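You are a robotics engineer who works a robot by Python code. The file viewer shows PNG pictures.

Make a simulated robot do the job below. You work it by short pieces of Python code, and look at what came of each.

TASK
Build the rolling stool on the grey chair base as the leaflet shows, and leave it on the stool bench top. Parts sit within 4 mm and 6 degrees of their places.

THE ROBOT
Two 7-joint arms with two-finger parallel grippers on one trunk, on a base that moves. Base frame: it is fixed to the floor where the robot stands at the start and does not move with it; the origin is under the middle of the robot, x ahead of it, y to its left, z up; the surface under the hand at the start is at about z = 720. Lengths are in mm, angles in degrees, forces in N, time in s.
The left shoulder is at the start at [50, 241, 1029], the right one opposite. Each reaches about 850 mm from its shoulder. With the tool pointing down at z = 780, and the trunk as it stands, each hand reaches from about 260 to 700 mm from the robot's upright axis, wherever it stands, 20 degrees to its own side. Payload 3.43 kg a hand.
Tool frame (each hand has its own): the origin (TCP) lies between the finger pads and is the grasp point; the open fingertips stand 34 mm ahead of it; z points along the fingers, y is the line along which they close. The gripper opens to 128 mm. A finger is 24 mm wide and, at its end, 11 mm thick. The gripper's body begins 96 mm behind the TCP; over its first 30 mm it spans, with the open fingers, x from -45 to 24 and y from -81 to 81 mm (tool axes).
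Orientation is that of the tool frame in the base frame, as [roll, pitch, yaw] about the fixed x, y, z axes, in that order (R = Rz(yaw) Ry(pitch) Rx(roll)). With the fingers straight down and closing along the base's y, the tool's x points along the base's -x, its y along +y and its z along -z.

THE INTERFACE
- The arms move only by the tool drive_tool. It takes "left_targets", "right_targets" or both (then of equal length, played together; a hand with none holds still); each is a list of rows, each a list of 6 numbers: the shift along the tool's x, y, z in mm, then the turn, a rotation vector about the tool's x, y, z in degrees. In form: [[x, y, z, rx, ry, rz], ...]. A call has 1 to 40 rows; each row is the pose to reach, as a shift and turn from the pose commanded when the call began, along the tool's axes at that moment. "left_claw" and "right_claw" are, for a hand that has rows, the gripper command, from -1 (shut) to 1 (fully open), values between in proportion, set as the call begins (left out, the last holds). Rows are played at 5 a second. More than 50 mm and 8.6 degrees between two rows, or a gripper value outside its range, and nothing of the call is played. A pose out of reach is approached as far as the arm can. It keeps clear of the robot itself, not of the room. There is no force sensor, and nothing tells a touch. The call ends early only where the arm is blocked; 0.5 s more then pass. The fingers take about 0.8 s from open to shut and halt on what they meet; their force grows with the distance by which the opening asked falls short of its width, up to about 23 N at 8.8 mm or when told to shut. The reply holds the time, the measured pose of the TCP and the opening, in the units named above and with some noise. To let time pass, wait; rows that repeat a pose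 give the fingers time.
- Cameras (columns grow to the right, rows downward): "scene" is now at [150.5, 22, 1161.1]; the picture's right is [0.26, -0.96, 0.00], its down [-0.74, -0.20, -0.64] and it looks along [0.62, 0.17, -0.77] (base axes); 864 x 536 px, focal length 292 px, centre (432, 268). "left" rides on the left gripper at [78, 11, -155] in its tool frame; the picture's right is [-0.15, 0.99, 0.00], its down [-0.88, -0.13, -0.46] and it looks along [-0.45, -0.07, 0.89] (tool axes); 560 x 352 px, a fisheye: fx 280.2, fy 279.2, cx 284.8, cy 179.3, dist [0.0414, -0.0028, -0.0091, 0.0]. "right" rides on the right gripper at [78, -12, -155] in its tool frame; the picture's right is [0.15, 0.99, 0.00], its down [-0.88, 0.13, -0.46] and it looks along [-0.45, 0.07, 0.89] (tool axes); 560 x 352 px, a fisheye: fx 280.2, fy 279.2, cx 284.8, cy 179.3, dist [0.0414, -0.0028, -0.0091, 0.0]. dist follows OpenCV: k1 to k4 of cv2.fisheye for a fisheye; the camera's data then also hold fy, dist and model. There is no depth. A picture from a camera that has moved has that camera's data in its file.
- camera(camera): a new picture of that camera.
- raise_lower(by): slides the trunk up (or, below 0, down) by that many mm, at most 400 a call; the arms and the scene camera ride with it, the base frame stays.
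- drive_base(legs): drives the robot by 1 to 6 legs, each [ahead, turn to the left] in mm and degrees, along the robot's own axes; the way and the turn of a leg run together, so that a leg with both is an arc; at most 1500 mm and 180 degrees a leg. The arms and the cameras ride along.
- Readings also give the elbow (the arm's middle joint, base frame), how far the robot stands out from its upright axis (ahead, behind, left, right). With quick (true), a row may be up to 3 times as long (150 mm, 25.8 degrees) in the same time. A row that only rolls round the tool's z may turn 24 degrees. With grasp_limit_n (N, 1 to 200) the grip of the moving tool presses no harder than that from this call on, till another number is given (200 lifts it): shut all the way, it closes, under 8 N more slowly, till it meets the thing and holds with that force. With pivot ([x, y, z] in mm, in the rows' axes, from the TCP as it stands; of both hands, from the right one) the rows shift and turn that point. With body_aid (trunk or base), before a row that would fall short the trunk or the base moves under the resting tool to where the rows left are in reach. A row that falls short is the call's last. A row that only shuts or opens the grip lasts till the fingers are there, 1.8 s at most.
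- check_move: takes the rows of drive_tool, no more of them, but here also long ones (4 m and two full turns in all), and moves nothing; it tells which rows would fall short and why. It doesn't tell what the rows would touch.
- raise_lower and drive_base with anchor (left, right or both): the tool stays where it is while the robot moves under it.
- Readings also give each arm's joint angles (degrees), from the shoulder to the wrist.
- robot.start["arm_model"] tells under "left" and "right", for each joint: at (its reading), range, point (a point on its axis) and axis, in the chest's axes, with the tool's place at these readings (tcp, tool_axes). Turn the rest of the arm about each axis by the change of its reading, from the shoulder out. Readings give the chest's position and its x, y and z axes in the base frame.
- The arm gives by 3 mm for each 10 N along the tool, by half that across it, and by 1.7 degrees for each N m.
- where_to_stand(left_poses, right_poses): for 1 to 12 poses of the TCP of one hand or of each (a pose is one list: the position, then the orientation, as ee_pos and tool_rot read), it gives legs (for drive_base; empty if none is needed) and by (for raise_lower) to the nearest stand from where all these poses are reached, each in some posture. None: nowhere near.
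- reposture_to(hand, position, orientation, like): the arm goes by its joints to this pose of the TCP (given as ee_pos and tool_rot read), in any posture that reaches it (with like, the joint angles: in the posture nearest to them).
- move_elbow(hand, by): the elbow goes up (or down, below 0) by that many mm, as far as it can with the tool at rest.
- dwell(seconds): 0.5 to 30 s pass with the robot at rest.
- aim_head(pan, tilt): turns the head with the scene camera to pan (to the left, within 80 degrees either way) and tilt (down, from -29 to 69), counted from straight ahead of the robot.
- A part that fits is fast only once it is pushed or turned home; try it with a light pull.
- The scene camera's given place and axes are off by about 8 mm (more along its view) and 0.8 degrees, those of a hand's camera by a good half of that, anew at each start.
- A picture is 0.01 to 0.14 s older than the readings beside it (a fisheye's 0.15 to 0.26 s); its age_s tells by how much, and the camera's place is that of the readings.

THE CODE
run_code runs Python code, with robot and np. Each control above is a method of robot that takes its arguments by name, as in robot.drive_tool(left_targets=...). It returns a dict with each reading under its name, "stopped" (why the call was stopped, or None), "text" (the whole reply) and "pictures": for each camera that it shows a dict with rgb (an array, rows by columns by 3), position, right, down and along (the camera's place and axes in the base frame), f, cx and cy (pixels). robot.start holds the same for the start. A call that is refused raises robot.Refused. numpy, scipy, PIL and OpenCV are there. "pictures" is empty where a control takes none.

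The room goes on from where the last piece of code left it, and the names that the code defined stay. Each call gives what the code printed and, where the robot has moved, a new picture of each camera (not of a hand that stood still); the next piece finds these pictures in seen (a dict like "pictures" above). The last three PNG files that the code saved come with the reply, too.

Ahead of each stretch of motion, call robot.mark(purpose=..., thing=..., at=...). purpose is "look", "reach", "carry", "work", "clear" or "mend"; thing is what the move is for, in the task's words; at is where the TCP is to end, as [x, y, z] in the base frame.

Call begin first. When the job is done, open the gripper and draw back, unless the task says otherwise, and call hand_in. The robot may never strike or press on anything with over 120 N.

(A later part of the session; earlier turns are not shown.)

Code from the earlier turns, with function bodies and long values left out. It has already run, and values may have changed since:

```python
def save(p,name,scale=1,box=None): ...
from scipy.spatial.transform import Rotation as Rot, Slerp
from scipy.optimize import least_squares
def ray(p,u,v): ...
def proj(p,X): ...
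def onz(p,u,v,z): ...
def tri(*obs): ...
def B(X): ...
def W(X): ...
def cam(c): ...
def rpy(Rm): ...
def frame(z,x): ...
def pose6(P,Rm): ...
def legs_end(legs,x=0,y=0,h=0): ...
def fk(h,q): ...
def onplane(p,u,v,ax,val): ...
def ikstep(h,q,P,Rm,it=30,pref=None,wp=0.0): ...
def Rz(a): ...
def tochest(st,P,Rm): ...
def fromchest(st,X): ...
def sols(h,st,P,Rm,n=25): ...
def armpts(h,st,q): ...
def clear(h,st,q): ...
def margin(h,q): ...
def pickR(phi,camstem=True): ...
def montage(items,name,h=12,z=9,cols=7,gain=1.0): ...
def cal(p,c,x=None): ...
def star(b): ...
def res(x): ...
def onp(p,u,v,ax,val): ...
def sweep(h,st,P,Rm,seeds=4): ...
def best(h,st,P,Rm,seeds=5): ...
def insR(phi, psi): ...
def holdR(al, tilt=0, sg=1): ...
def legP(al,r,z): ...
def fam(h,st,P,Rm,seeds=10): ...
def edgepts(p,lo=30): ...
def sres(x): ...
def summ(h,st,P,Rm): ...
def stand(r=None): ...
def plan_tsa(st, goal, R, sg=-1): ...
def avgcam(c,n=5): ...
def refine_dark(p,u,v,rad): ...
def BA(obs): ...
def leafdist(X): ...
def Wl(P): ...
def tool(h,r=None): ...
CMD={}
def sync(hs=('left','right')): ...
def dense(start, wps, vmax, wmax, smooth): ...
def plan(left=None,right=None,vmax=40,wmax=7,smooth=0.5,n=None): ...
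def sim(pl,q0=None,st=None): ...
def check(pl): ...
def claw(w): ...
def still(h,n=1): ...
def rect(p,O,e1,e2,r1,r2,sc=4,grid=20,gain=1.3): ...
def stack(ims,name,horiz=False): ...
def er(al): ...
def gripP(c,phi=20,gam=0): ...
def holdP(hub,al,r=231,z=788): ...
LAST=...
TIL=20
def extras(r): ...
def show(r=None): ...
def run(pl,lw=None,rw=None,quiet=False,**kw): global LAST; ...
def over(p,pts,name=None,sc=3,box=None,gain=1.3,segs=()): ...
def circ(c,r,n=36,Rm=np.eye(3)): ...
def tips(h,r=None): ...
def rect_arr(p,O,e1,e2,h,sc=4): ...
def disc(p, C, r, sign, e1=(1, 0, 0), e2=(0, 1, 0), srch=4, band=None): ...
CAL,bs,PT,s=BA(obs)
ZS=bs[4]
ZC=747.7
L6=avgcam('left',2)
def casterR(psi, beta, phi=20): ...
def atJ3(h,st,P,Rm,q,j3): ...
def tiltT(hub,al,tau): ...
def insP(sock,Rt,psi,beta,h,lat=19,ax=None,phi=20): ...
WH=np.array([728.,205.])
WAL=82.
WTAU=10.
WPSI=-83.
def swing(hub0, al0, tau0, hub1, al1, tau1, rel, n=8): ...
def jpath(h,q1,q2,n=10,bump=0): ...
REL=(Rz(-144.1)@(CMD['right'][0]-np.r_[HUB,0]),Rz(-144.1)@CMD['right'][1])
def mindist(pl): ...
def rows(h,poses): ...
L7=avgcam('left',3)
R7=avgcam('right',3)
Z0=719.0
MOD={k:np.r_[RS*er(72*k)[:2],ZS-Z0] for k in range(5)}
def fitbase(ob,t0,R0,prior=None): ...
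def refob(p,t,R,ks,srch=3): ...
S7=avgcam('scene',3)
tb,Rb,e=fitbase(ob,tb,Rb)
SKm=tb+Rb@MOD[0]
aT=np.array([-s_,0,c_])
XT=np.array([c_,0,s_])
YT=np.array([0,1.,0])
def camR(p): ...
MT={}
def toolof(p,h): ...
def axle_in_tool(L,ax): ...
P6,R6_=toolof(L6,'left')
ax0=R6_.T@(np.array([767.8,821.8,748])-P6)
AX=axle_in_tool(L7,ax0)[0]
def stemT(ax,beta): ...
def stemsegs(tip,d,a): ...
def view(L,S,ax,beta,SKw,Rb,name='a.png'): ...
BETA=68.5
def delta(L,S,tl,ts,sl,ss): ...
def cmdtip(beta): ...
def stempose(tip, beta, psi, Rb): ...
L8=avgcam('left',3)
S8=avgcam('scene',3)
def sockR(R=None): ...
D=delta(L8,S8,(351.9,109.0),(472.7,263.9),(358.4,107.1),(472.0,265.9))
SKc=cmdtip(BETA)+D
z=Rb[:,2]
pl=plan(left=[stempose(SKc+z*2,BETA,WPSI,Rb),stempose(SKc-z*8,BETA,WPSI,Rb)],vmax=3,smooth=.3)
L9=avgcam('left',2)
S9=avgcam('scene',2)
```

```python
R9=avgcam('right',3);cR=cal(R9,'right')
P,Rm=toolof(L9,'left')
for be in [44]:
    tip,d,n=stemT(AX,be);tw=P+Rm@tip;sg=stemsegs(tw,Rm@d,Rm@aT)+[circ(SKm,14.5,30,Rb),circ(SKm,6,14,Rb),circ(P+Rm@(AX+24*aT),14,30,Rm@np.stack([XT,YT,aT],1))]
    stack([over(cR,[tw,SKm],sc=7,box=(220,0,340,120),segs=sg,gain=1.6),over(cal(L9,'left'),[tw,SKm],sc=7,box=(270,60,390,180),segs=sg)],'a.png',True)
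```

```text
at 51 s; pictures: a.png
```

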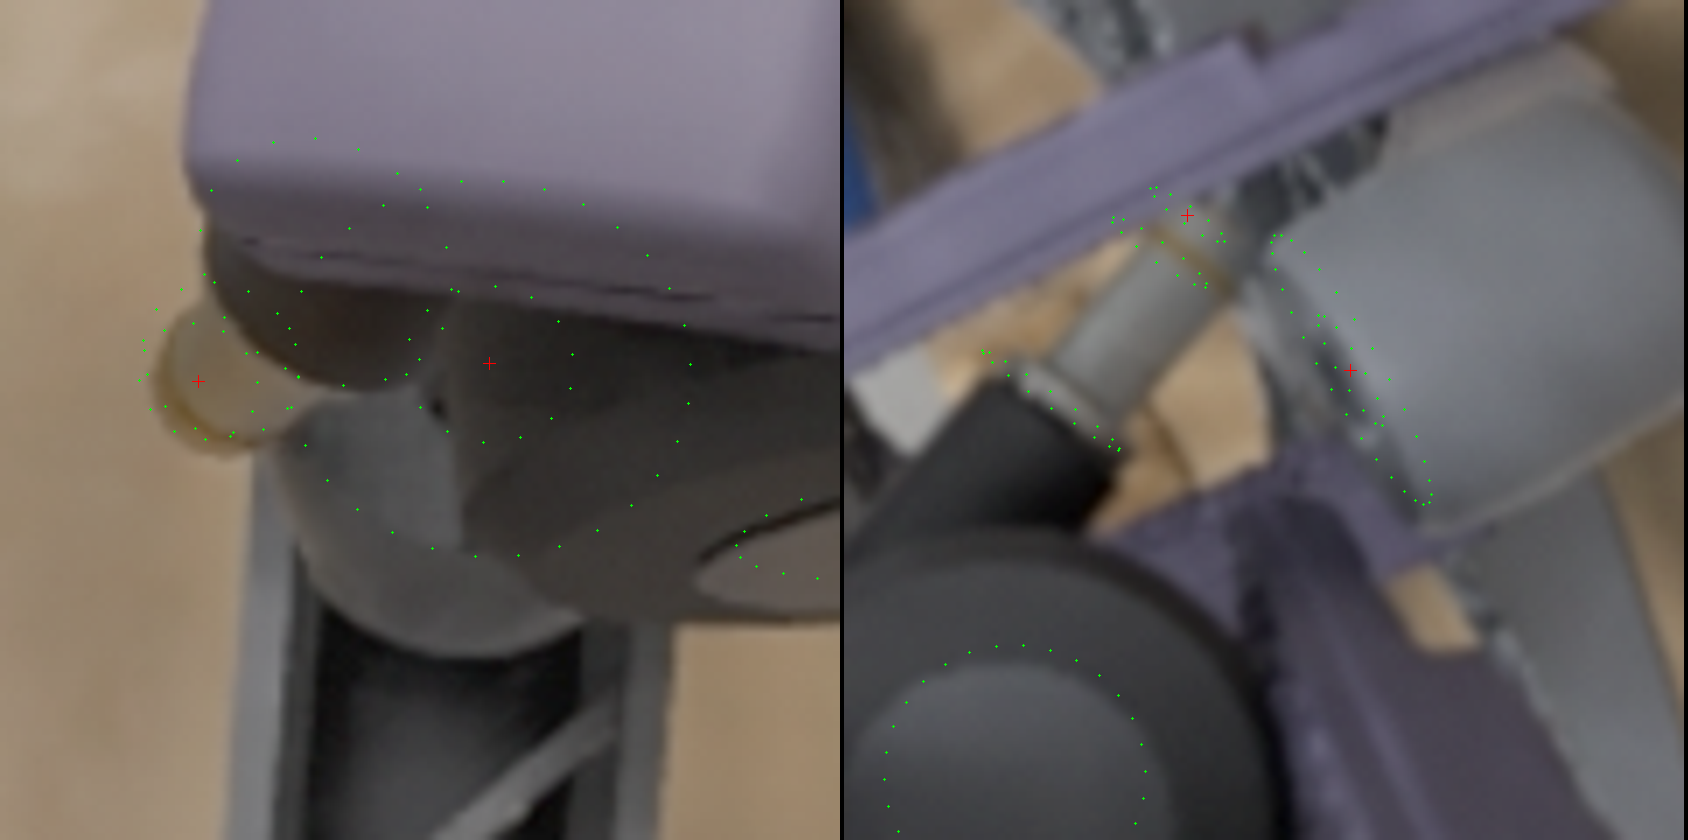

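```python
be=46.5;tip,d,n=stemT(AX,be);ring=P+Rm@(tip-4.5*d);aw=Rm@aT;nw=Rm@n;dw=Rm@d
print('ring rel socket (leg frame)',Rb.T@(ring-SKm),'along axle',aw@(ring-SKm))
cl=cal(L9,'left')
stack([rect(cR,ring,nw,aw,(-12,12),(-12,12),22,2,1.6),rect(cR,SKm,nw/np.linalg.norm(nw)*0+np.cross(aw,-Rb[:,2]),aw,(-20,20),(-20,20),14,5,1.8),rect(cl,ring,nw,-dw,(-14,14),(-10,24),16,2,1.4)],'a.png',True)
print(disc(cal(R7,'right'),SKm,5.9,-1,Rb[:,0],Rb[:,1],srch=2),cal(R7,'right')['position'],cR['position'])
```

```text
ring rel socket (leg frame) [-4.1 16.4  8.3] along axle 1.017962238140342
(array([761.8, 481.1, 879.7]), np.float64(5.779442323573443), 0.09490249593995781) [ 748.6  411.3 1007. ] [ 748.5  411.3 1006.9]
at 51 s; pictures: a.png
```

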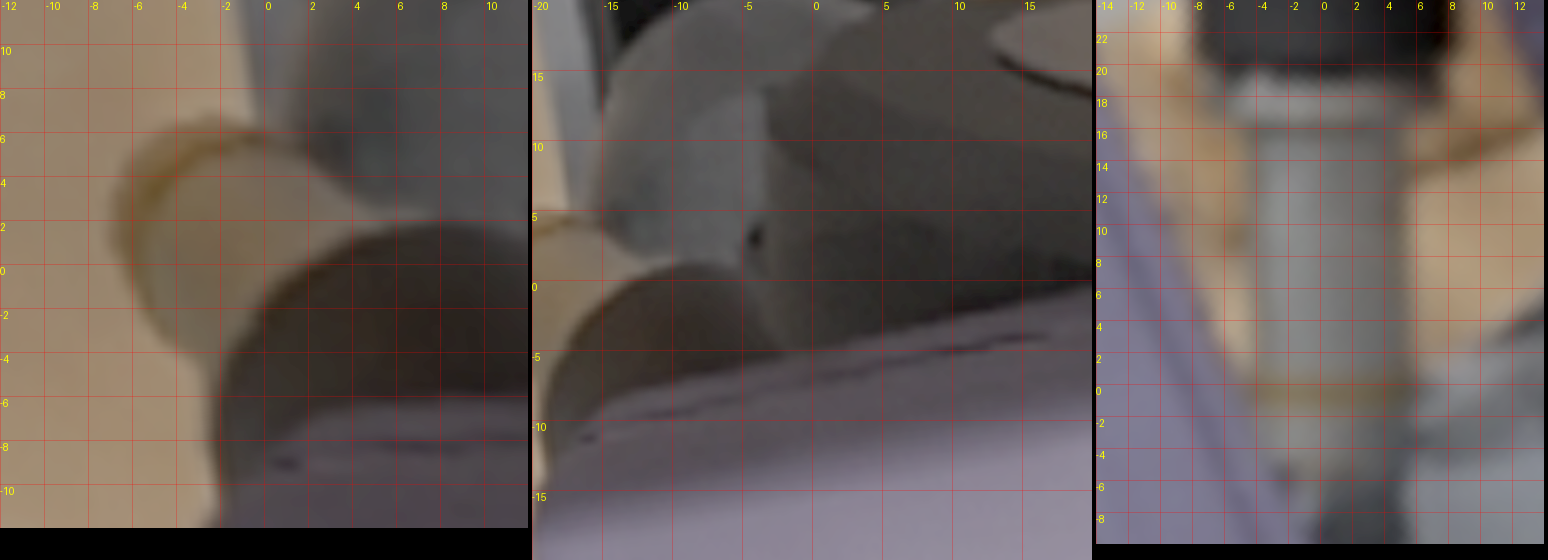

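```python
def sockframe(Rb,psi):
    z=Rb[:,2];a=er(psi);a=a-z*(a@z);a/=np.linalg.norm(a);return z,a,np.cross(a,-z)
def tpose(tip,theta,beta,psi=None):
    z,a,n=sockframe(Rb,WPSI if psi is None else psi);th=np.radians(theta);dw=-z*np.cos(th)+n*np.sin(th);t,d,nn=stemT(AX,beta)
    Rm=np.stack([dw,np.cross(a,dw),a],1)@np.stack([d,nn,aT],1).T;return np.array(tip)-Rm@t,Rm
z,a_,n_=sockframe(Rb,WPSI)
SKc=SKc-1.0*a_
pl=plan(left=[tpose(SKc+z*6,0,BETA),tpose(SKc+z*7+n_*1,19,BETA),tpose(SKc+z*3.5+n_*1,19,BETA)],vmax=8,wmax=5,smooth=.3)
robot.mark(purpose="mend",thing="caster",at=Wl(pl['left'][-1][0]))
run(pl)
L10=avgcam('left',2);S10=avgcam('scene',2);R10=avgcam('right',2)
def view3(L,S,R,beta,name='a.png'):
    P,Rm=toolof(L,'left');tip,d,n=stemT(AX,beta);tw=P+Rm@tip;sg=stemsegs(tw,Rm@d,Rm@aT)+[circ(SKm,14.5,30,Rb),circ(SKm,6,14,Rb)];ims=[]
    for c,hw,sc in [(cal(L,'left'),42,7),(cal(S,'scene'),17,17),(cal(R,'right'),48,6)]:
        m=(proj(c,SKm+Rb[:,2]*4)).round().astype(int);box=(int(m[0]-hw),int(m[1]-hw),int(m[0]+hw),int(m[1]+hw))
        ims.append(over(c,[tw,SKm],sc=sc,box=box,segs=sg,gain=1.5));print('box',box,'tip px',proj(c,tw),'sock px',proj(c,SKm))
    z,a,n=sockframe(Rb,WPSI);D=tw-SKm;stack(ims,name,True);print('model tip-sock: along axle %.1f inner %.1f up %.1f'%(D@a,D@n,D@z))
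view3(L10,S10,R10,BETA)
```

```text
t 53.0 stop None st [194.7 618.7 -12.  160.5] ["left joints allow a turn about the tool's z of: [330.0, -60.0]"]
  left [754.7 484.4 939.6] w 49.2 q [  90   23 -124   64   14   45  120] el [ 599.  882. 1180.] clr 75
  right [758.6 420.6 835. ] w 38.6 q [ 75  18 -90  47 113 -66 104] el [ 459.  237. 1112.] clr 165
  err left [-1.4  1.9  0.7] [-0.2  0.2 -0. ]
box (306, 66, 390, 150) tip px [351.1 108.7] sock px [352.3 103.6]
box (455, 247, 489, 281) tip px [472.1 263.8] sock px [471.9 265.4]
box (242, 1, 338, 97) tip px [293.2  49.1] sock px [289.3  51.5]
model tip-sock: along axle -0.0 inner 1.7 up 3.1
at 53 s; pictures: scene, left, a.png
```

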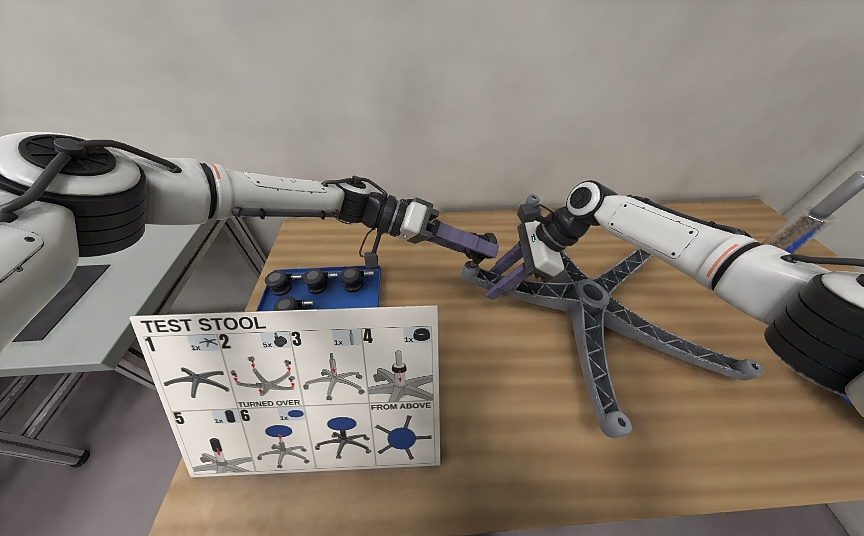

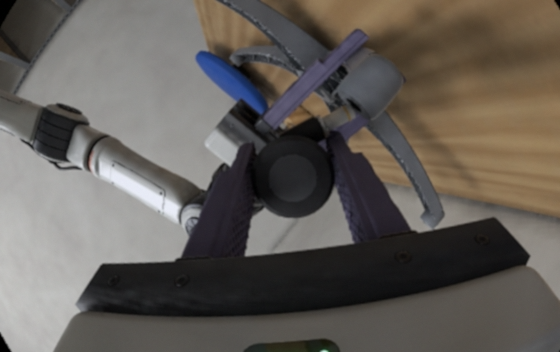

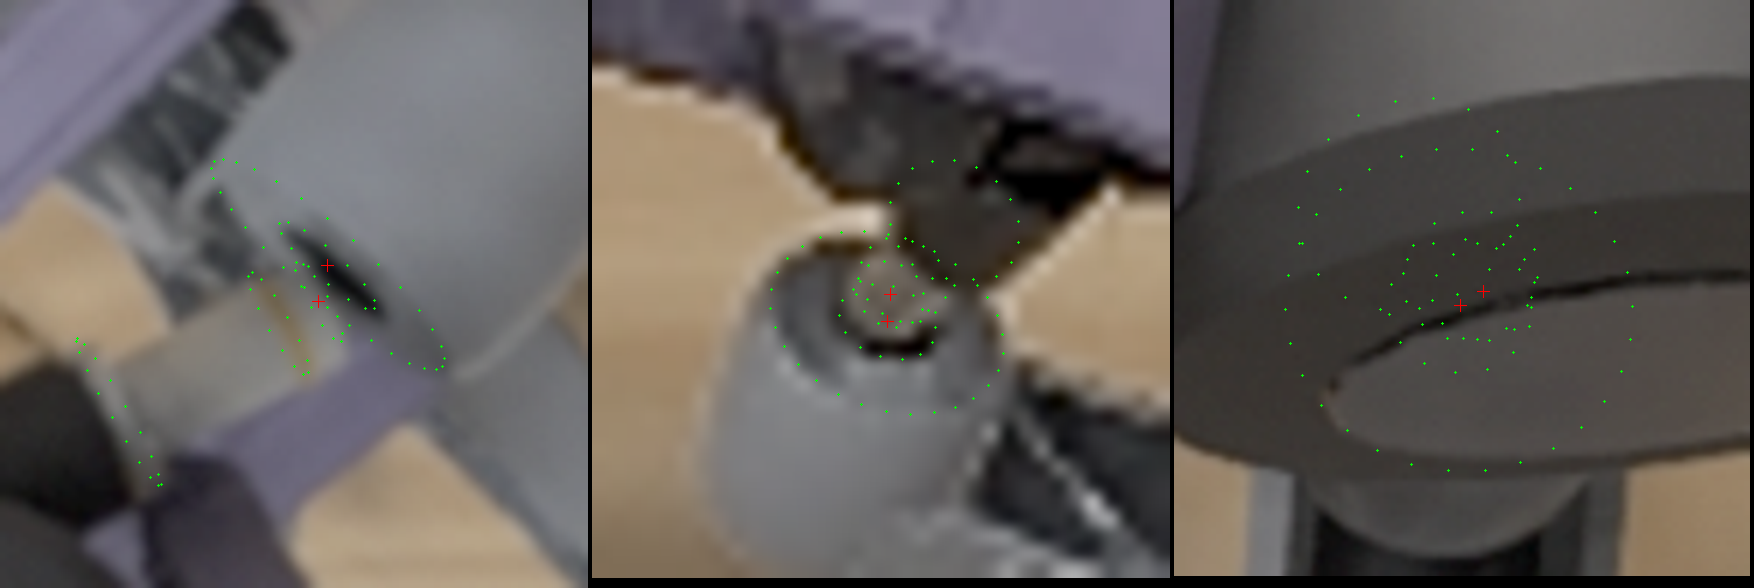

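```python
pl=plan(left=[tpose(SKc-z*4+n_*0.5,19,BETA)],vmax=3,smooth=.3)
robot.mark(purpose="work",thing="caster",at=Wl(pl['left'][-1][0]))
run(pl)
def look(beta,name='a.png'):
    global Lx,Sx,Rx
    Lx=avgcam('left',2);Sx=avgcam('scene',2);Rx=avgcam('right',1);view3(Lx,Sx,Rx,beta,name)
look(BETA)
```

```text
t 54.2 stop None st [194.7 618.7 -12.  160.6] ["left joints allow a turn about the tool's z of: [330.0, -60.0]"]
  left [755.  484.7 933. ] w 49.2 q [  89   22 -124   63   13   45  120] el [ 599.  884. 1172.] clr 75
  right [758.5 420.6 835. ] w 38.6 q [ 75  18 -90  47 113 -66 104] el [ 459.  237. 1112.] clr 165
  err left [-0.8  1.   1.5] [ 0.  -0.1 -0. ]
box (299, 73, 383, 157) tip px [351.1 108.7] sock px [345.1 111.1]
box (455, 247, 489, 281) tip px [471.1 266. ] sock px [471.9 265.4]
box (242, 1, 338, 97) tip px [292.7  53.7] sock px [289.5  51.5]
model tip-sock: along axle 0.0 inner 1.9 up -4.0
at 54 s; pictures: scene, left, a.png
```

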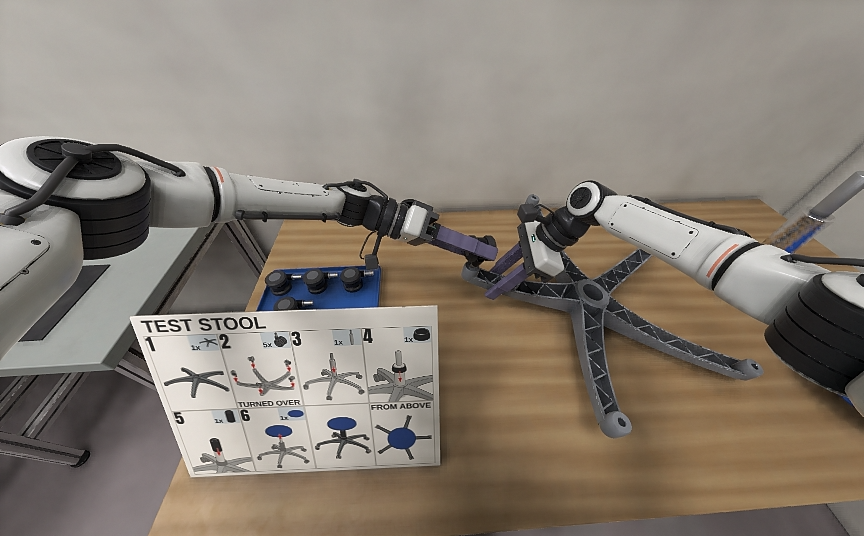

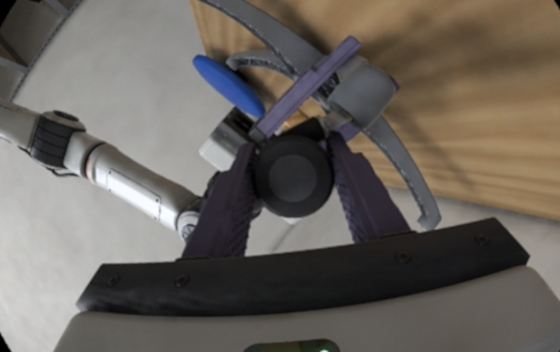

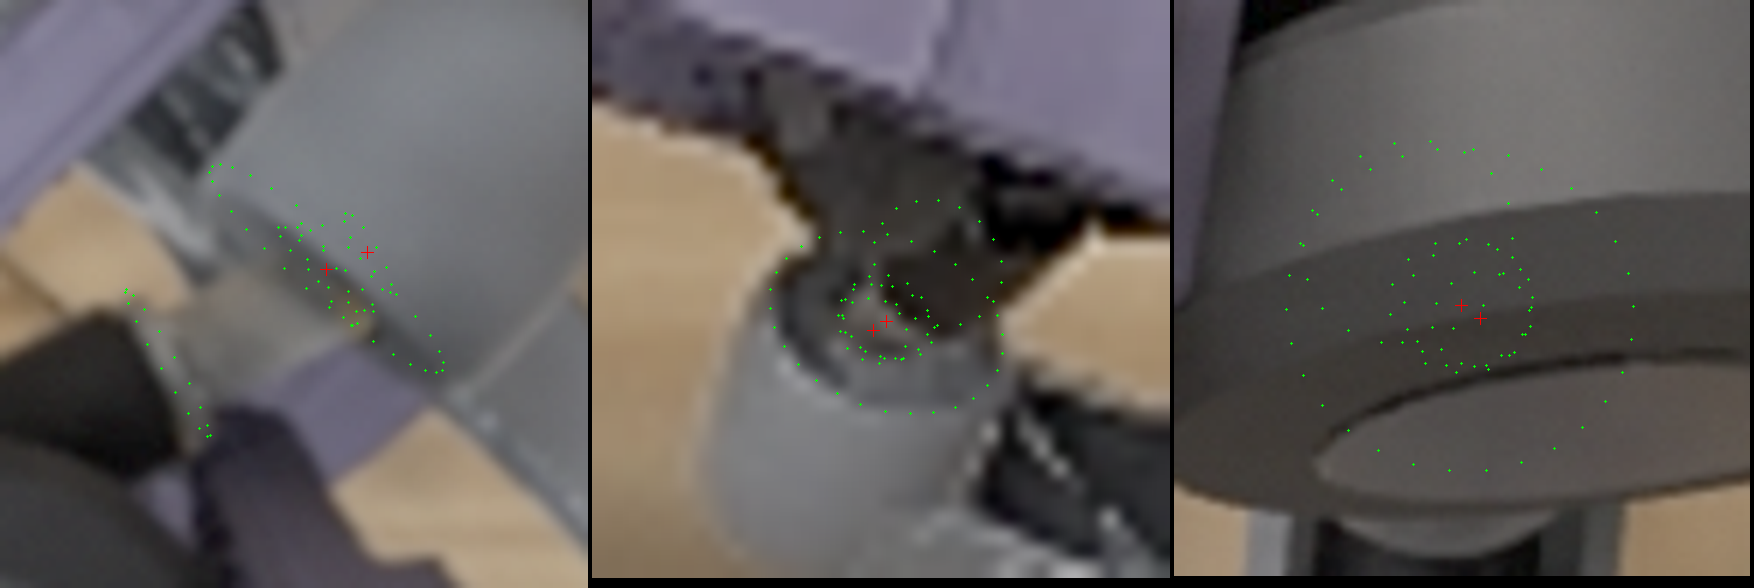

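```python
wp=[tpose(SKc-z*5,13,61),tpose(SKc-z*6.5,7,53),tpose(SKc-z*9,2,46),tpose(SKc-z*12,0,42),tpose(SKc-z*16,0,40)]
pl=plan(left=wp,vmax=4,wmax=3,smooth=.3)
robot.mark(purpose="work",thing="caster",at=Wl(pl['left'][-1][0]))
run(pl);look(40)
```

```text
t 56.2 stop None st [194.7 618.7 -12.  160.6] ["left joints allow a turn about the tool's z of: [320.0, -70.0]"]
  left [775.7 490.4 918.2] w 49.2 q [  87   22 -123   59   10   44  113] el [ 596.  878. 1167.] clr 87
  right [758.6 420.6 835. ] w 38.6 q [ 75  18 -90  47 113 -66 104] el [ 459.  237. 1112.] clr 165
  err left [0.6 1.7 1.3] [-0.2 -0.2  0.1]
box (252, 70, 336, 154) tip px [312.7  88.7] sock px [297.6 107.3]
box (455, 247, 489, 281) tip px [469.4 269.7] sock px [471.9 265.4]
box (242, 1, 338, 97) tip px [290.6  59.6] sock px [289.3  51.5]
model tip-sock: along axle -0.4 inner 1.9 up -15.9
at 56 s; pictures: scene, left, a.png
```

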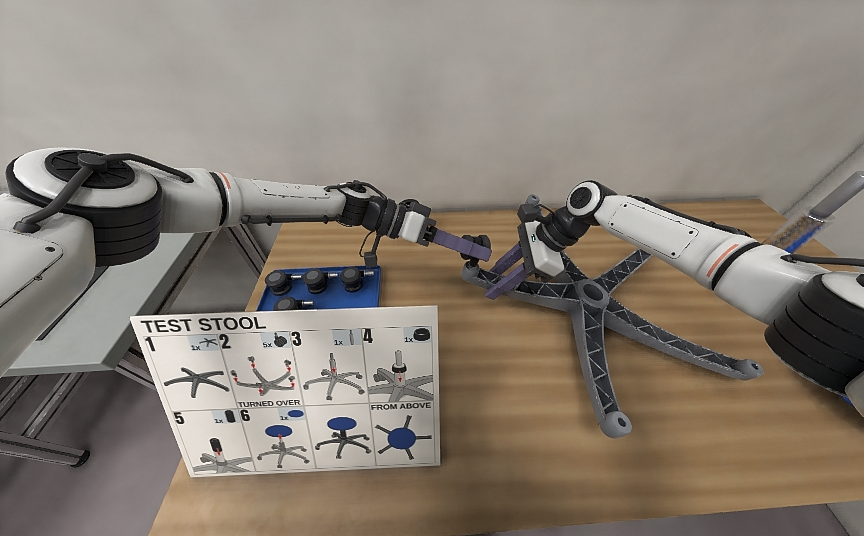

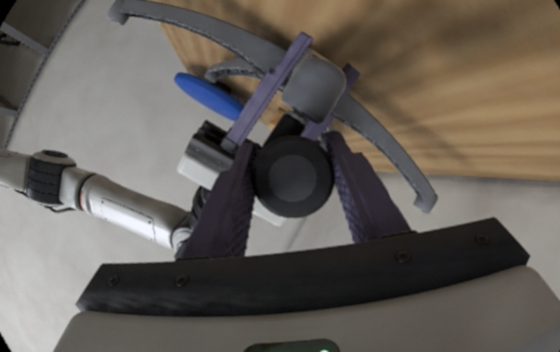

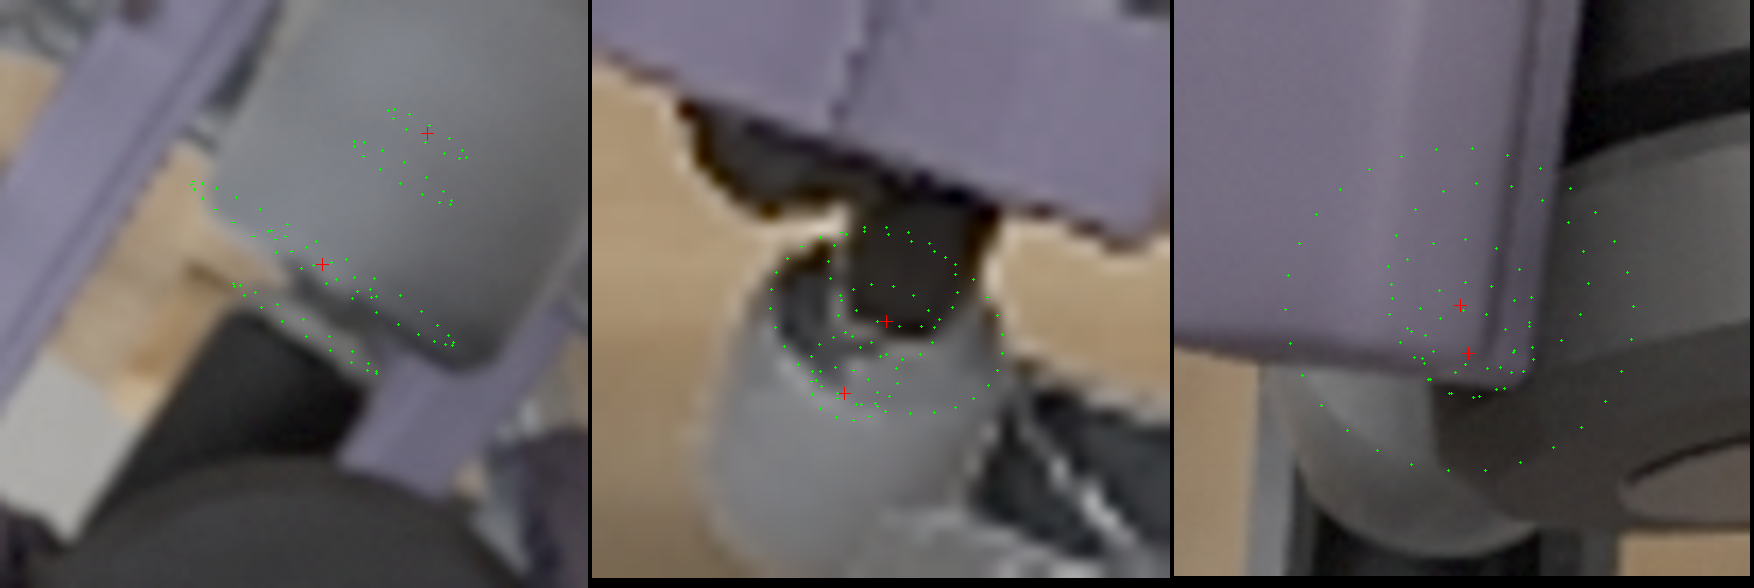

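```python
pl=plan(left=[tpose(SKc-z*28,0,40)],vmax=4,smooth=.3)
robot.mark(purpose="work",thing="caster",at=Wl(pl['left'][-1][0]))
run(pl);look(40)
stack([over(cal(Lx,'left'),[],sc=9,box=(250,70,340,160),gain=1.6)],'b.png')
```

```text
t 57.3 stop None st [194.7 618.7 -12.  160.5] ["left joints allow a turn about the tool's z of: [310.0, -70.0]"]
  left [776.9 491.5 910.2] w 49.2 q [  86   21 -122   58   10   44  112] el [ 594.  876. 1154.] clr 80
  right [756.7 420.2 831.4] w 38.6 q [ 75  18 -90  46 113 -66 104] el [ 458.  235. 1110.] clr 164
  err left [1.4 0.7 5.2] [-0.5 -0.2  0.2]
box (246, 81, 330, 165) tip px [312.7  88.7] sock px [291.3 118.1]
box (455, 247, 489, 281) tip px [468.6 272.3] sock px [471.9 265.4]
box (246, -7, 342, 89) tip px [292.6  58.3] sock px [292.9  43.9]
model tip-sock: along axle 0.2 inner 1.7 up -24.2
at 57 s; pictures: scene, right, left, a.png, b.png
```

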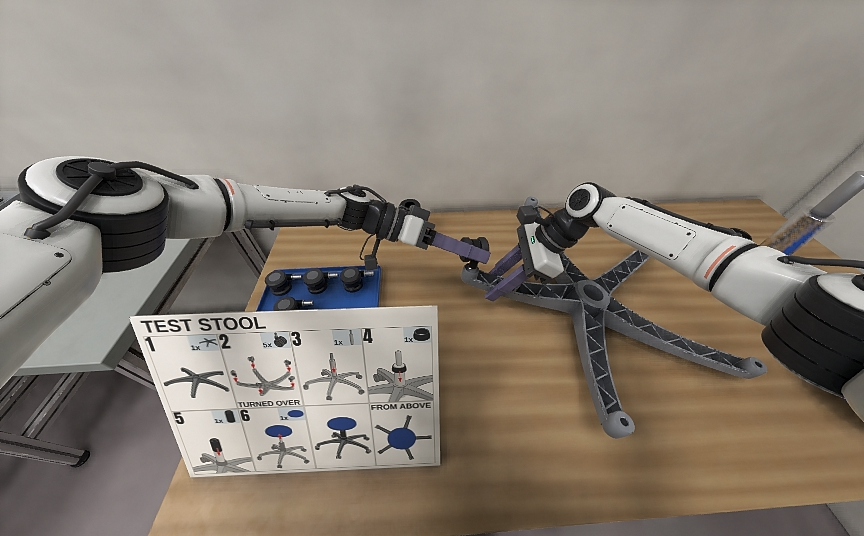

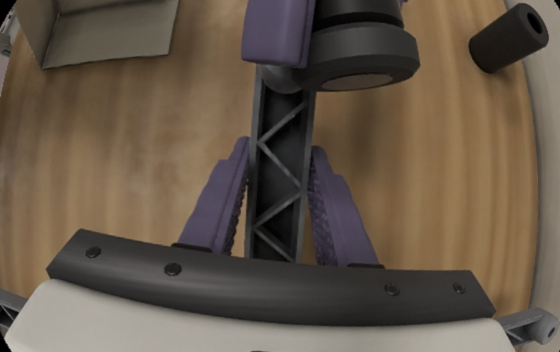

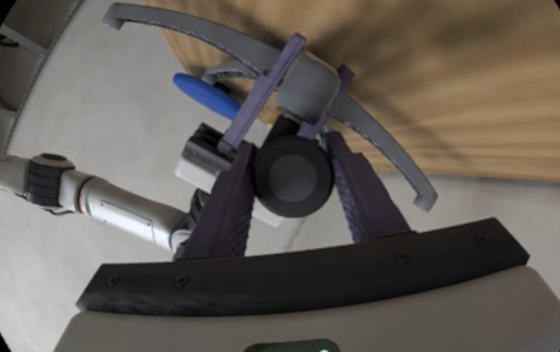

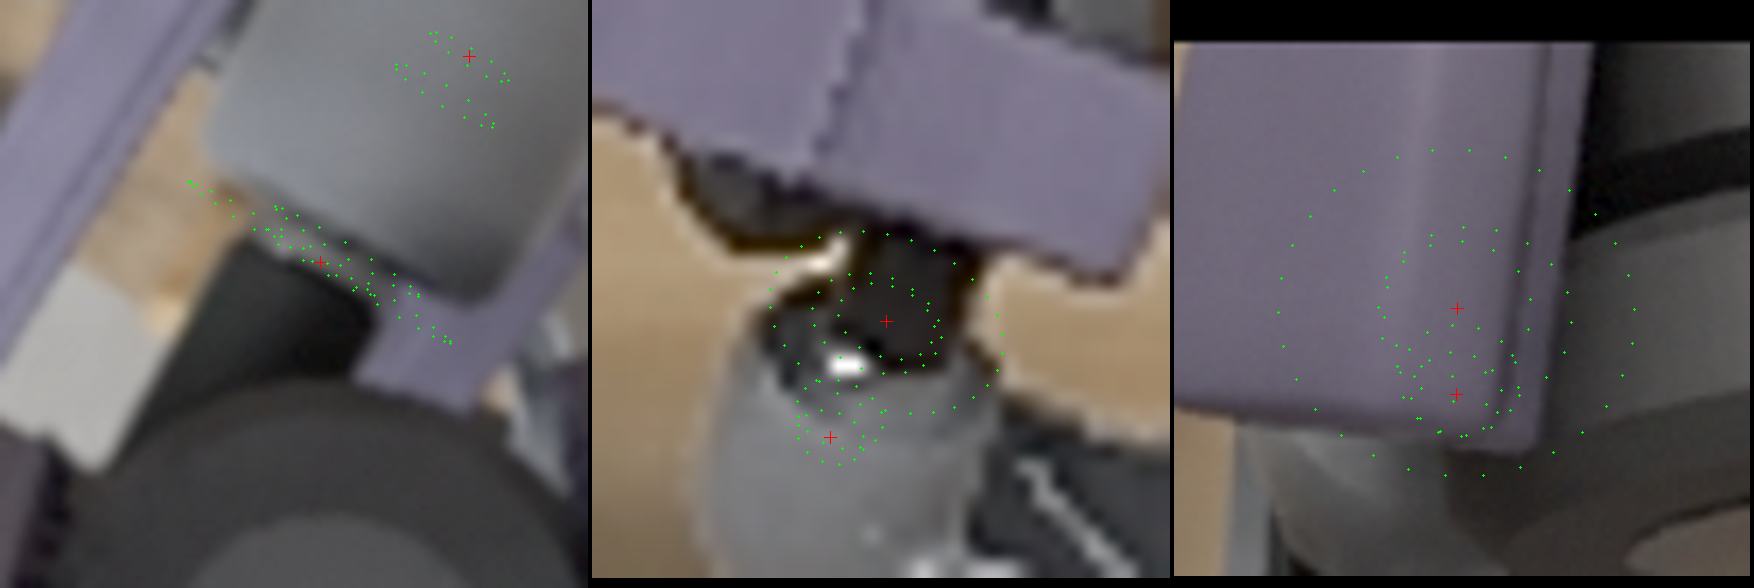

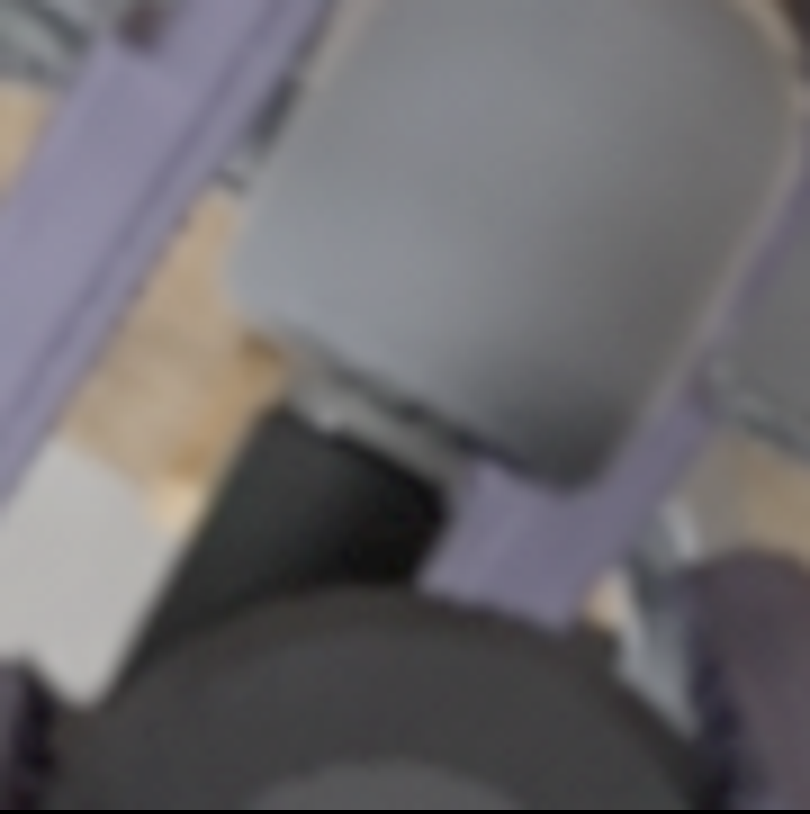

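```python
Lprev=Lx
pl=plan(left=[tpose(SKc-z*35,0,40)],vmax=4,smooth=.3)
run(pl)
def gapview(L,beta):
    P,Rm=toolof(L,'left');tip,d,n=stemT(AX,beta);return rect(cal(L,'left'),P+Rm@(tip-22*d),Rm@n,-Rm@d,(-22,22),(-16,18),14,4,1.6)
Lx=avgcam('left',3)
stack([gapview(Lprev,40),gapview(Lx,40)],'b.png',True)
```

```text
t 58.3 stop None st [194.7 618.7 -12.  160.5] ["left joints allow a turn about the tool's z of: [310.0, -70.0]"]
  left [777.2 491.8 905.6] w 49.2 q [  85   21 -122   57   10   45  111] el [ 598.  877. 1152.] clr 75
  right [756.3 419.8 829.1] w 38.4 q [ 74  18 -91  46 113 -66 104] el [ 461.  236. 1108.] clr 163
  err left [ 1.5 -0.2  7.5] [-0.9 -0.3  0.2]
at 58 s; pictures: scene, left, b.png
```

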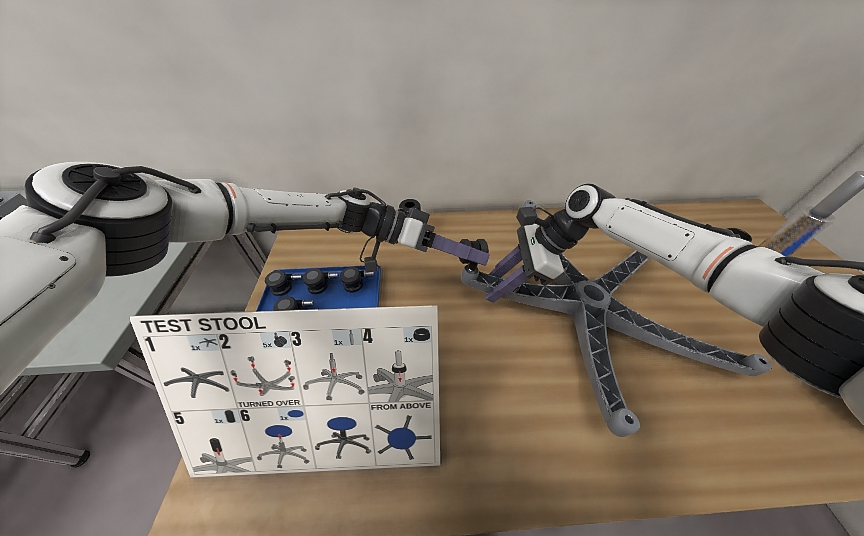

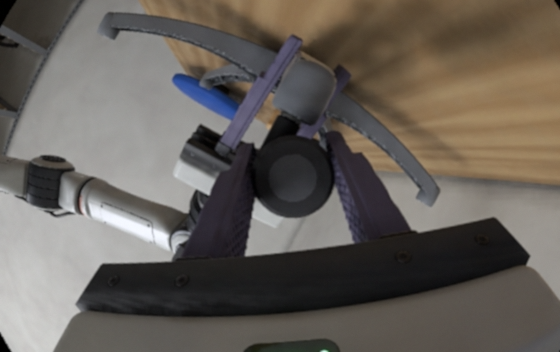

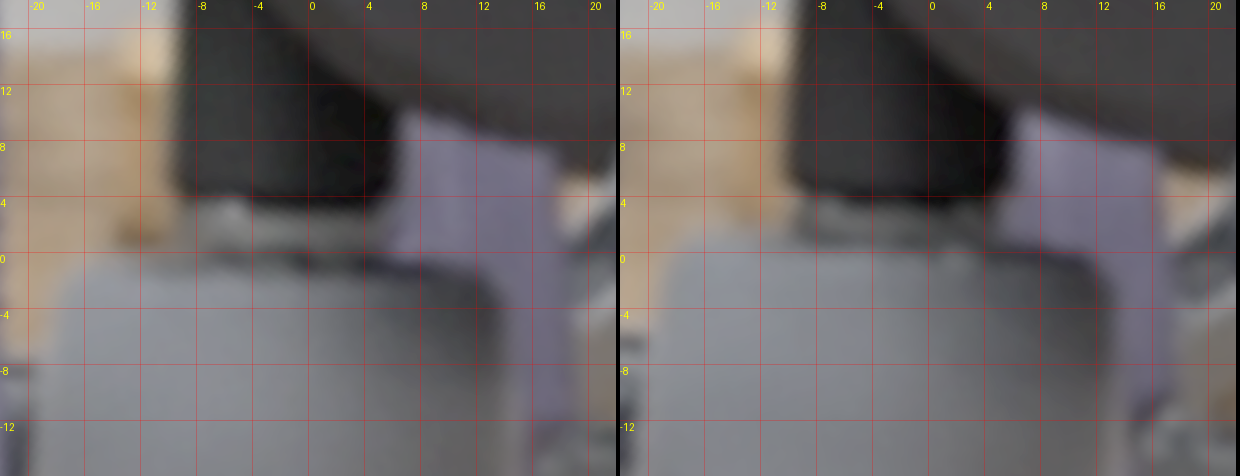

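```python
Lprev=Lx
pl=plan(left=[tpose(SKc-z*15,0,40)],vmax=6,smooth=.3)
robot.mark(purpose="work",thing="caster",at=Wl(pl['left'][-1][0]))
run(pl)
Lx=avgcam('left',3);Sx=avgcam('scene',2);Rx=avgcam('right',2)
stack([gapview(Lprev,40),gapview(Lx,40)],'b.png',True)
```

```text
t 59.5 stop None st [194.7 618.8 -12.  160.6] ["left joints allow a turn about the tool's z of: [320.0, -70.0]"]
  left [775.1 489.6 916.2] w 49.2 q [  87   21 -123   58   10   44  113] el [ 598.  871. 1164.] clr 87
  right [755.5 419.  837.4] w 38.0 q [ 75  19 -91  48 113 -65 105] el [ 459.  232. 1112.] clr 164
  err left [ 0.   1.1 -1.6] [ 0.3 -0.2 -0.3]
at 60 s; pictures: scene, right, left, b.png
```

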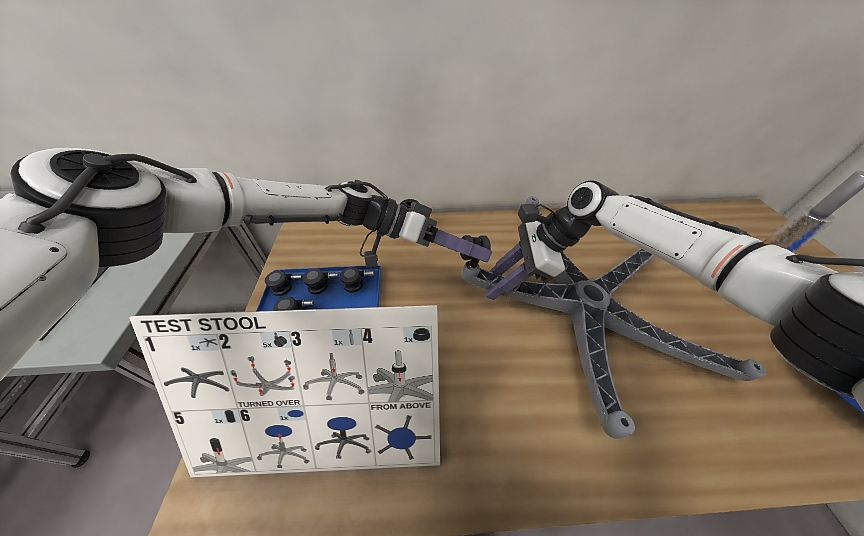

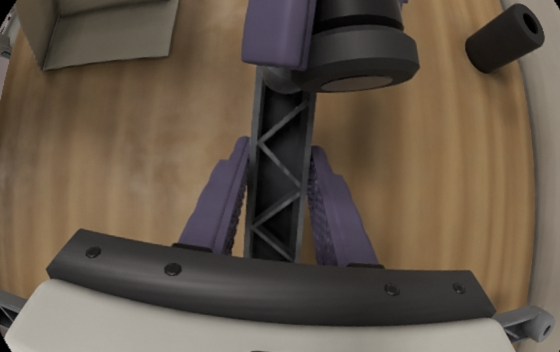

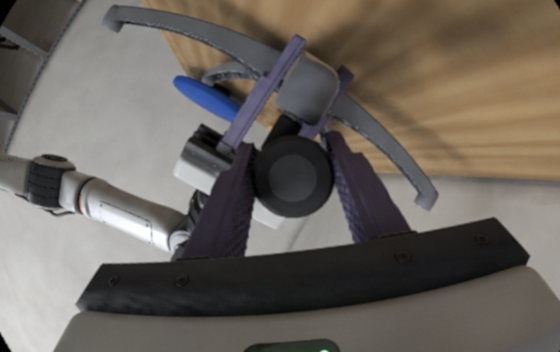

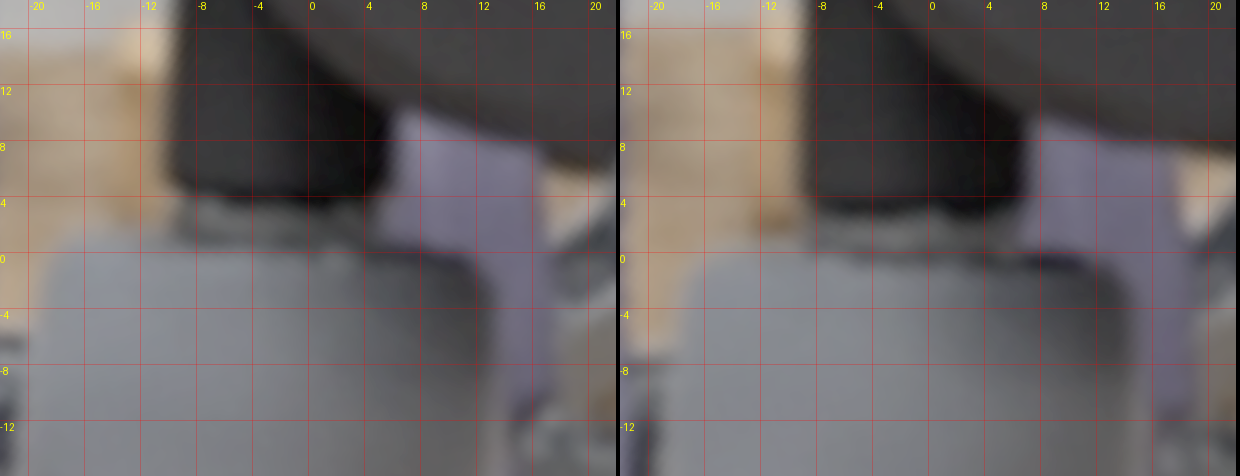

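```python
def gripP(c,phi=20,gam=25,off=3):
    Rm=Rz(gam)@pickR(phi);ax=np.array([0,0,16.])-off*XT;return np.r_[c[:2],ZC]-Rm@ax,Rm,ax
st=stand()
for n in ['c2','c3','c4','c5']:
    P,Rm,ax=gripP(PT[n]);o=[]
    for j3 in [-110,-125]:
        q,e=atJ3('left',st,P,Rm,[83,48,-120,70,-58,46,-72],j3);o.append((q.round().astype(int).tolist(),round(clear('left',st,q)),round(e)))
    print(n,P-236*Rm[:,2],o)
def backpath(c):
    Pg,Rg,ax=gripP(c);st=stand();P0,R0=CMD['left'];z,a,n=sockframe(Rb,WPSI)
    Pw=P0-a*62+z*4;qa,_=atJ3('left',st,Pw,R0,np.array(LAST['left_joint angles']),-124)
    Ph=Pg-115*Rg[:,2];qb,_=atJ3('left',st,Ph,Rg,[95,50,-124,70,-58,50,-72],-124)
    w=[(Pw,R0,.6)]+jpath('left',qa,qb,bump=20);w[-1]=(Ph,Rg);return w+[(Pg-65*Rg[:,2],Rg,.7)]
def release_and_next(cn,go=True):
    global plL
    robot.mark(purpose="clear",thing="caster",at=Wl(CMD['left'][0]-sockframe(Rb,WPSI)[1]*62))
    z=Rb[:,2];run(plan(left=[tpose(SKc-z*21,0,40)],vmax=4,smooth=0,n=3),lw=66,quiet=True)
    plL=plan(left=backpath(PT[cn]),wmax=8.2,smooth=.4)['left']
    pr=plan(right=swing(WH,WAL,WTAU,WH,WAL,0,REL,4)[:2],vmax=12,n=6)['right']
    pl={'left':plL[:10],'right':still('right',4)+pr};sim({'left':plL});check({'left':plL})
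    run(pl)
release_and_next('c2')
```

```text
c2 [732.2 978.9 984.5] [([76, 63, -110, 77, -71, 43, -50], 20, 0), ([86, 61, -125, 77, -62, 38, -53], 28, 0)]
c3 [817.5 840.1 984.5] [([77, 36, -110, 54, -66, 46, -45], 51, 0), ([83, 33, -125, 54, -51, 41, -49], 66, 0)]
c4 [817.3 932.9 984.5] [([76, 44, -110, 50, -59, 49, -59], 46, 0), ([82, 41, -125, 50, -45, 45, -63], 60, 0)]
c5 [ 817.1 1024.9  984.5] [([74, 47, -110, 38, -48, 55, -76], 42, 0), ([79, 45, -125, 38, -35, 53, -80], 51, 0)]
 sim left 31 rows; clr 33 margin 23 err 0.0 q [  94.5   69.2 -123.3   84.6  -67.9   46.8  -49.6]
 check: every row is in reach
t 63.1 stop None st [194.7 618.7 -12.  158.5] ["left joints allow a turn about the tool's z of: [270.0, -110.0]", "right joints allow a turn about the tool's z of: [60.0, -280.0]"]
  left [769.1 646.1 924.6] w 66.7 q [  96   43 -124   74  -12   48   72] el [ 565.  989. 1203.] clr 77
  right [759.6 436.  789.2] w 38.0 q [ 74  11 -96  42 105 -64 111] el [ 474.  274. 1101.] clr 149
  err left [ 0.2 -0.1  2.2] [-0.2 -0.1 -0.3]
  err right [-0.6  2.6 -0.1] [-0.2 -0.7  1.1]
at 63 s; pictures: scene, right, left
```

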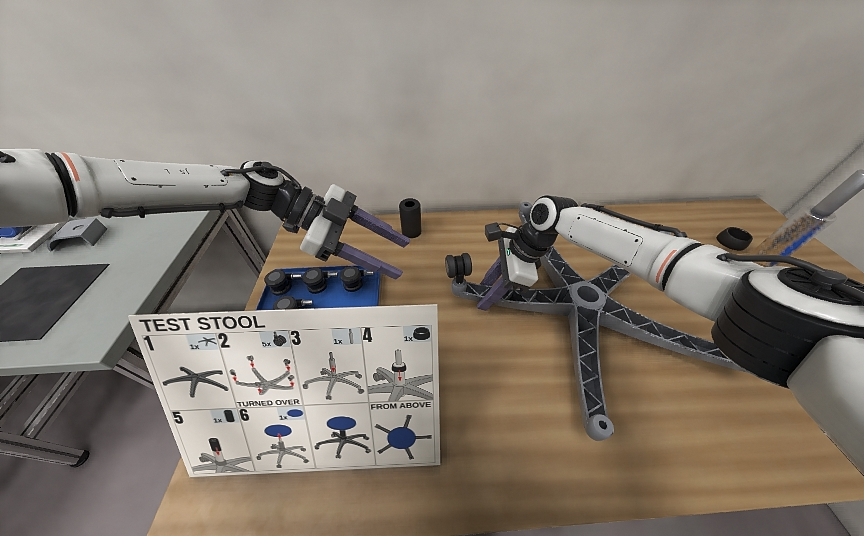

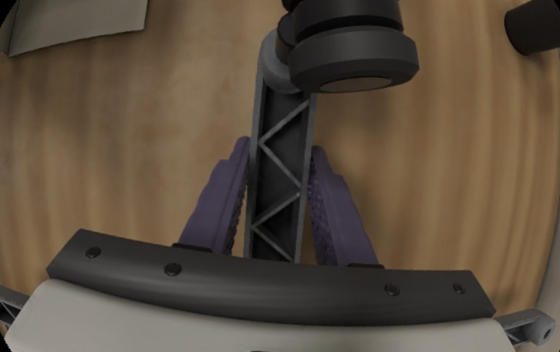

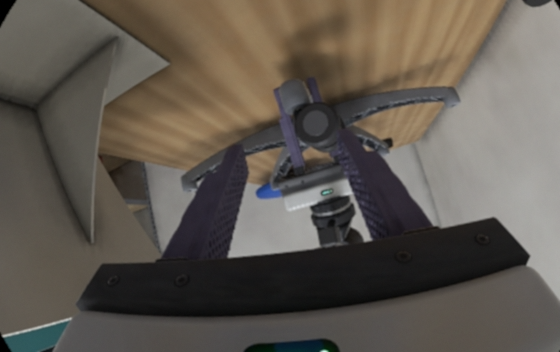

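```python
def flatpose(hub,al): return np.r_[hub,Z0],Rz(al)
def measure_base(t0,R0,ks,S=None,extra=(),name=None):
    c=cal(S or avgcam('scene',2),'scene');t,R=t0,R0
    for sr in (6,3):
        ob=refob(c,t,R,ks,sr)+[o for p,kk in extra for o in refob(p,t,R,kk,min(sr,4))];t,R,e=fitbase(ob,t,R)
    print('base',t,Rot.from_matrix(R).as_euler('ZYX',degrees=True),'res',np.abs(e).max().round(2))
    if name: over(c,[t+R@m for m in MOD.values()],name,sc=3,box=(420,170,820,470))
    return t,R
cS=cal(avgcam('scene',2),'scene')
hb=onz(cS,588,295.5,780.6);s1=onz(cS,600,425,ZS);print(hb,s1,np.linalg.norm((s1-hb)[:2]),np.degrees(np.arctan2(*(s1-hb)[1::-1])))
def nextleg(hub,al1,al0=WAL):
    P0,R0=CMD['right'];Rh=holdR(al1,TIL,1);Ph=holdP(hub,al1,232,788);am=(al0+al1)/2;Rm=holdR(am,TIL,1)
    return [(P0-80*R0[:,2],R0,.7),(holdP(hub,am,232,788)-90*Rm[:,2],Rm),(Ph-75*Rh[:,2],Rh)]
al1=np.degrees(np.arctan2(*(s1-hb)[1::-1]))
Pg,Rg,ax=gripP(PT['c2'],gam=20)
restL=plL[10:]
Rfix=Rg@restL[-1][1].T;dP=(Pg-65*Rg[:,2])-restL[-1][0];n=len(restL)
restL=[(P+dP*(i+1)/n,Rot.from_rotvec(Rot.from_matrix(Rfix).as_rotvec()*(i+1)/n).as_matrix()@R) for i,(P,R) in enumerate(restL)]
pr=still('right',3)+plan(right=nextleg(hb[:2],al1),n=n-3)['right']
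pl={'left':restL,'right':pr};sim(pl);check(pl)
robot.mark(purpose="reach",thing="second caster and the next leg",at=Wl(Pg))
run(pl,rw=70)
Lx=avgcam('left',2);Rx=avgcam('right',2);Sx=avgcam('scene',2)
C,r_,q_=disc(cal(Lx,'left'),PT['c2']*[1,1,0]+[0,0,772.2],14,1,srch=4);print(C,r_,q_,toolof(Lx,'left')[0],CMD['left'][0])
tb,Rb=measure_base(*flatpose(hb[:2],al1),[0],Sx,[(cal(Rx,'right'),[0])])
stack([over(cal(Lx,'left'),[C],sc=3,box=(150,20,430,280)),over(cal(Rx,'right'),[tb+Rb@m for m in MOD.values()],sc=3,box=(150,0,430,260))],'a.png',True)
```

```text
[739.1 207.5 780.6] [467.3 322.  822.3] 294.92364043541136 157.1610557117574
 sim left 21 rows; clr 37 margin 23 err 0.0 q [  94.    68.2 -122.6   82.1  -65.    49.1  -56.9]
 sim right 21 rows; clr 139 margin 27 err 0.2 q [ 82.7  47.  -99.   90.4 101.1 -87.6  52.9]
 check: every row is in reach
t 67.8 stop None st [194.7 618.8 -12.  164.1] ["left joints allow a turn about the tool's z of: [110.0, -230.0]", "right joints allow a turn about the tool's z of: [120.0, -220.0]"]
  left [760.  927.7 825.9] w 66.7 q [  91   68 -119   81  -65   50  -58] el [ 480. 1092. 1185.] clr 42
  right [548.6 288.7 859.2] w 70.3 q [  83   46 -100   90  101  -87   53] el [ 368.  120. 1160.] clr 200
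  err left [1.  1.  2.1] [-0.2 -0.2 -0.1]
  err right [-0.3  1.1  0.7] [ 0.1 -0.2  0.1]
[767.3 903.3 772.2] 13.929135883221942 0.0868009038370694 [760.4 927.3 825.1] [759.  926.8 823.8]
base [738.7 208.3 721.6] [156.9  -1.4   0.1] res 1.88
at 68 s; pictures: scene, right, left, a.png
```

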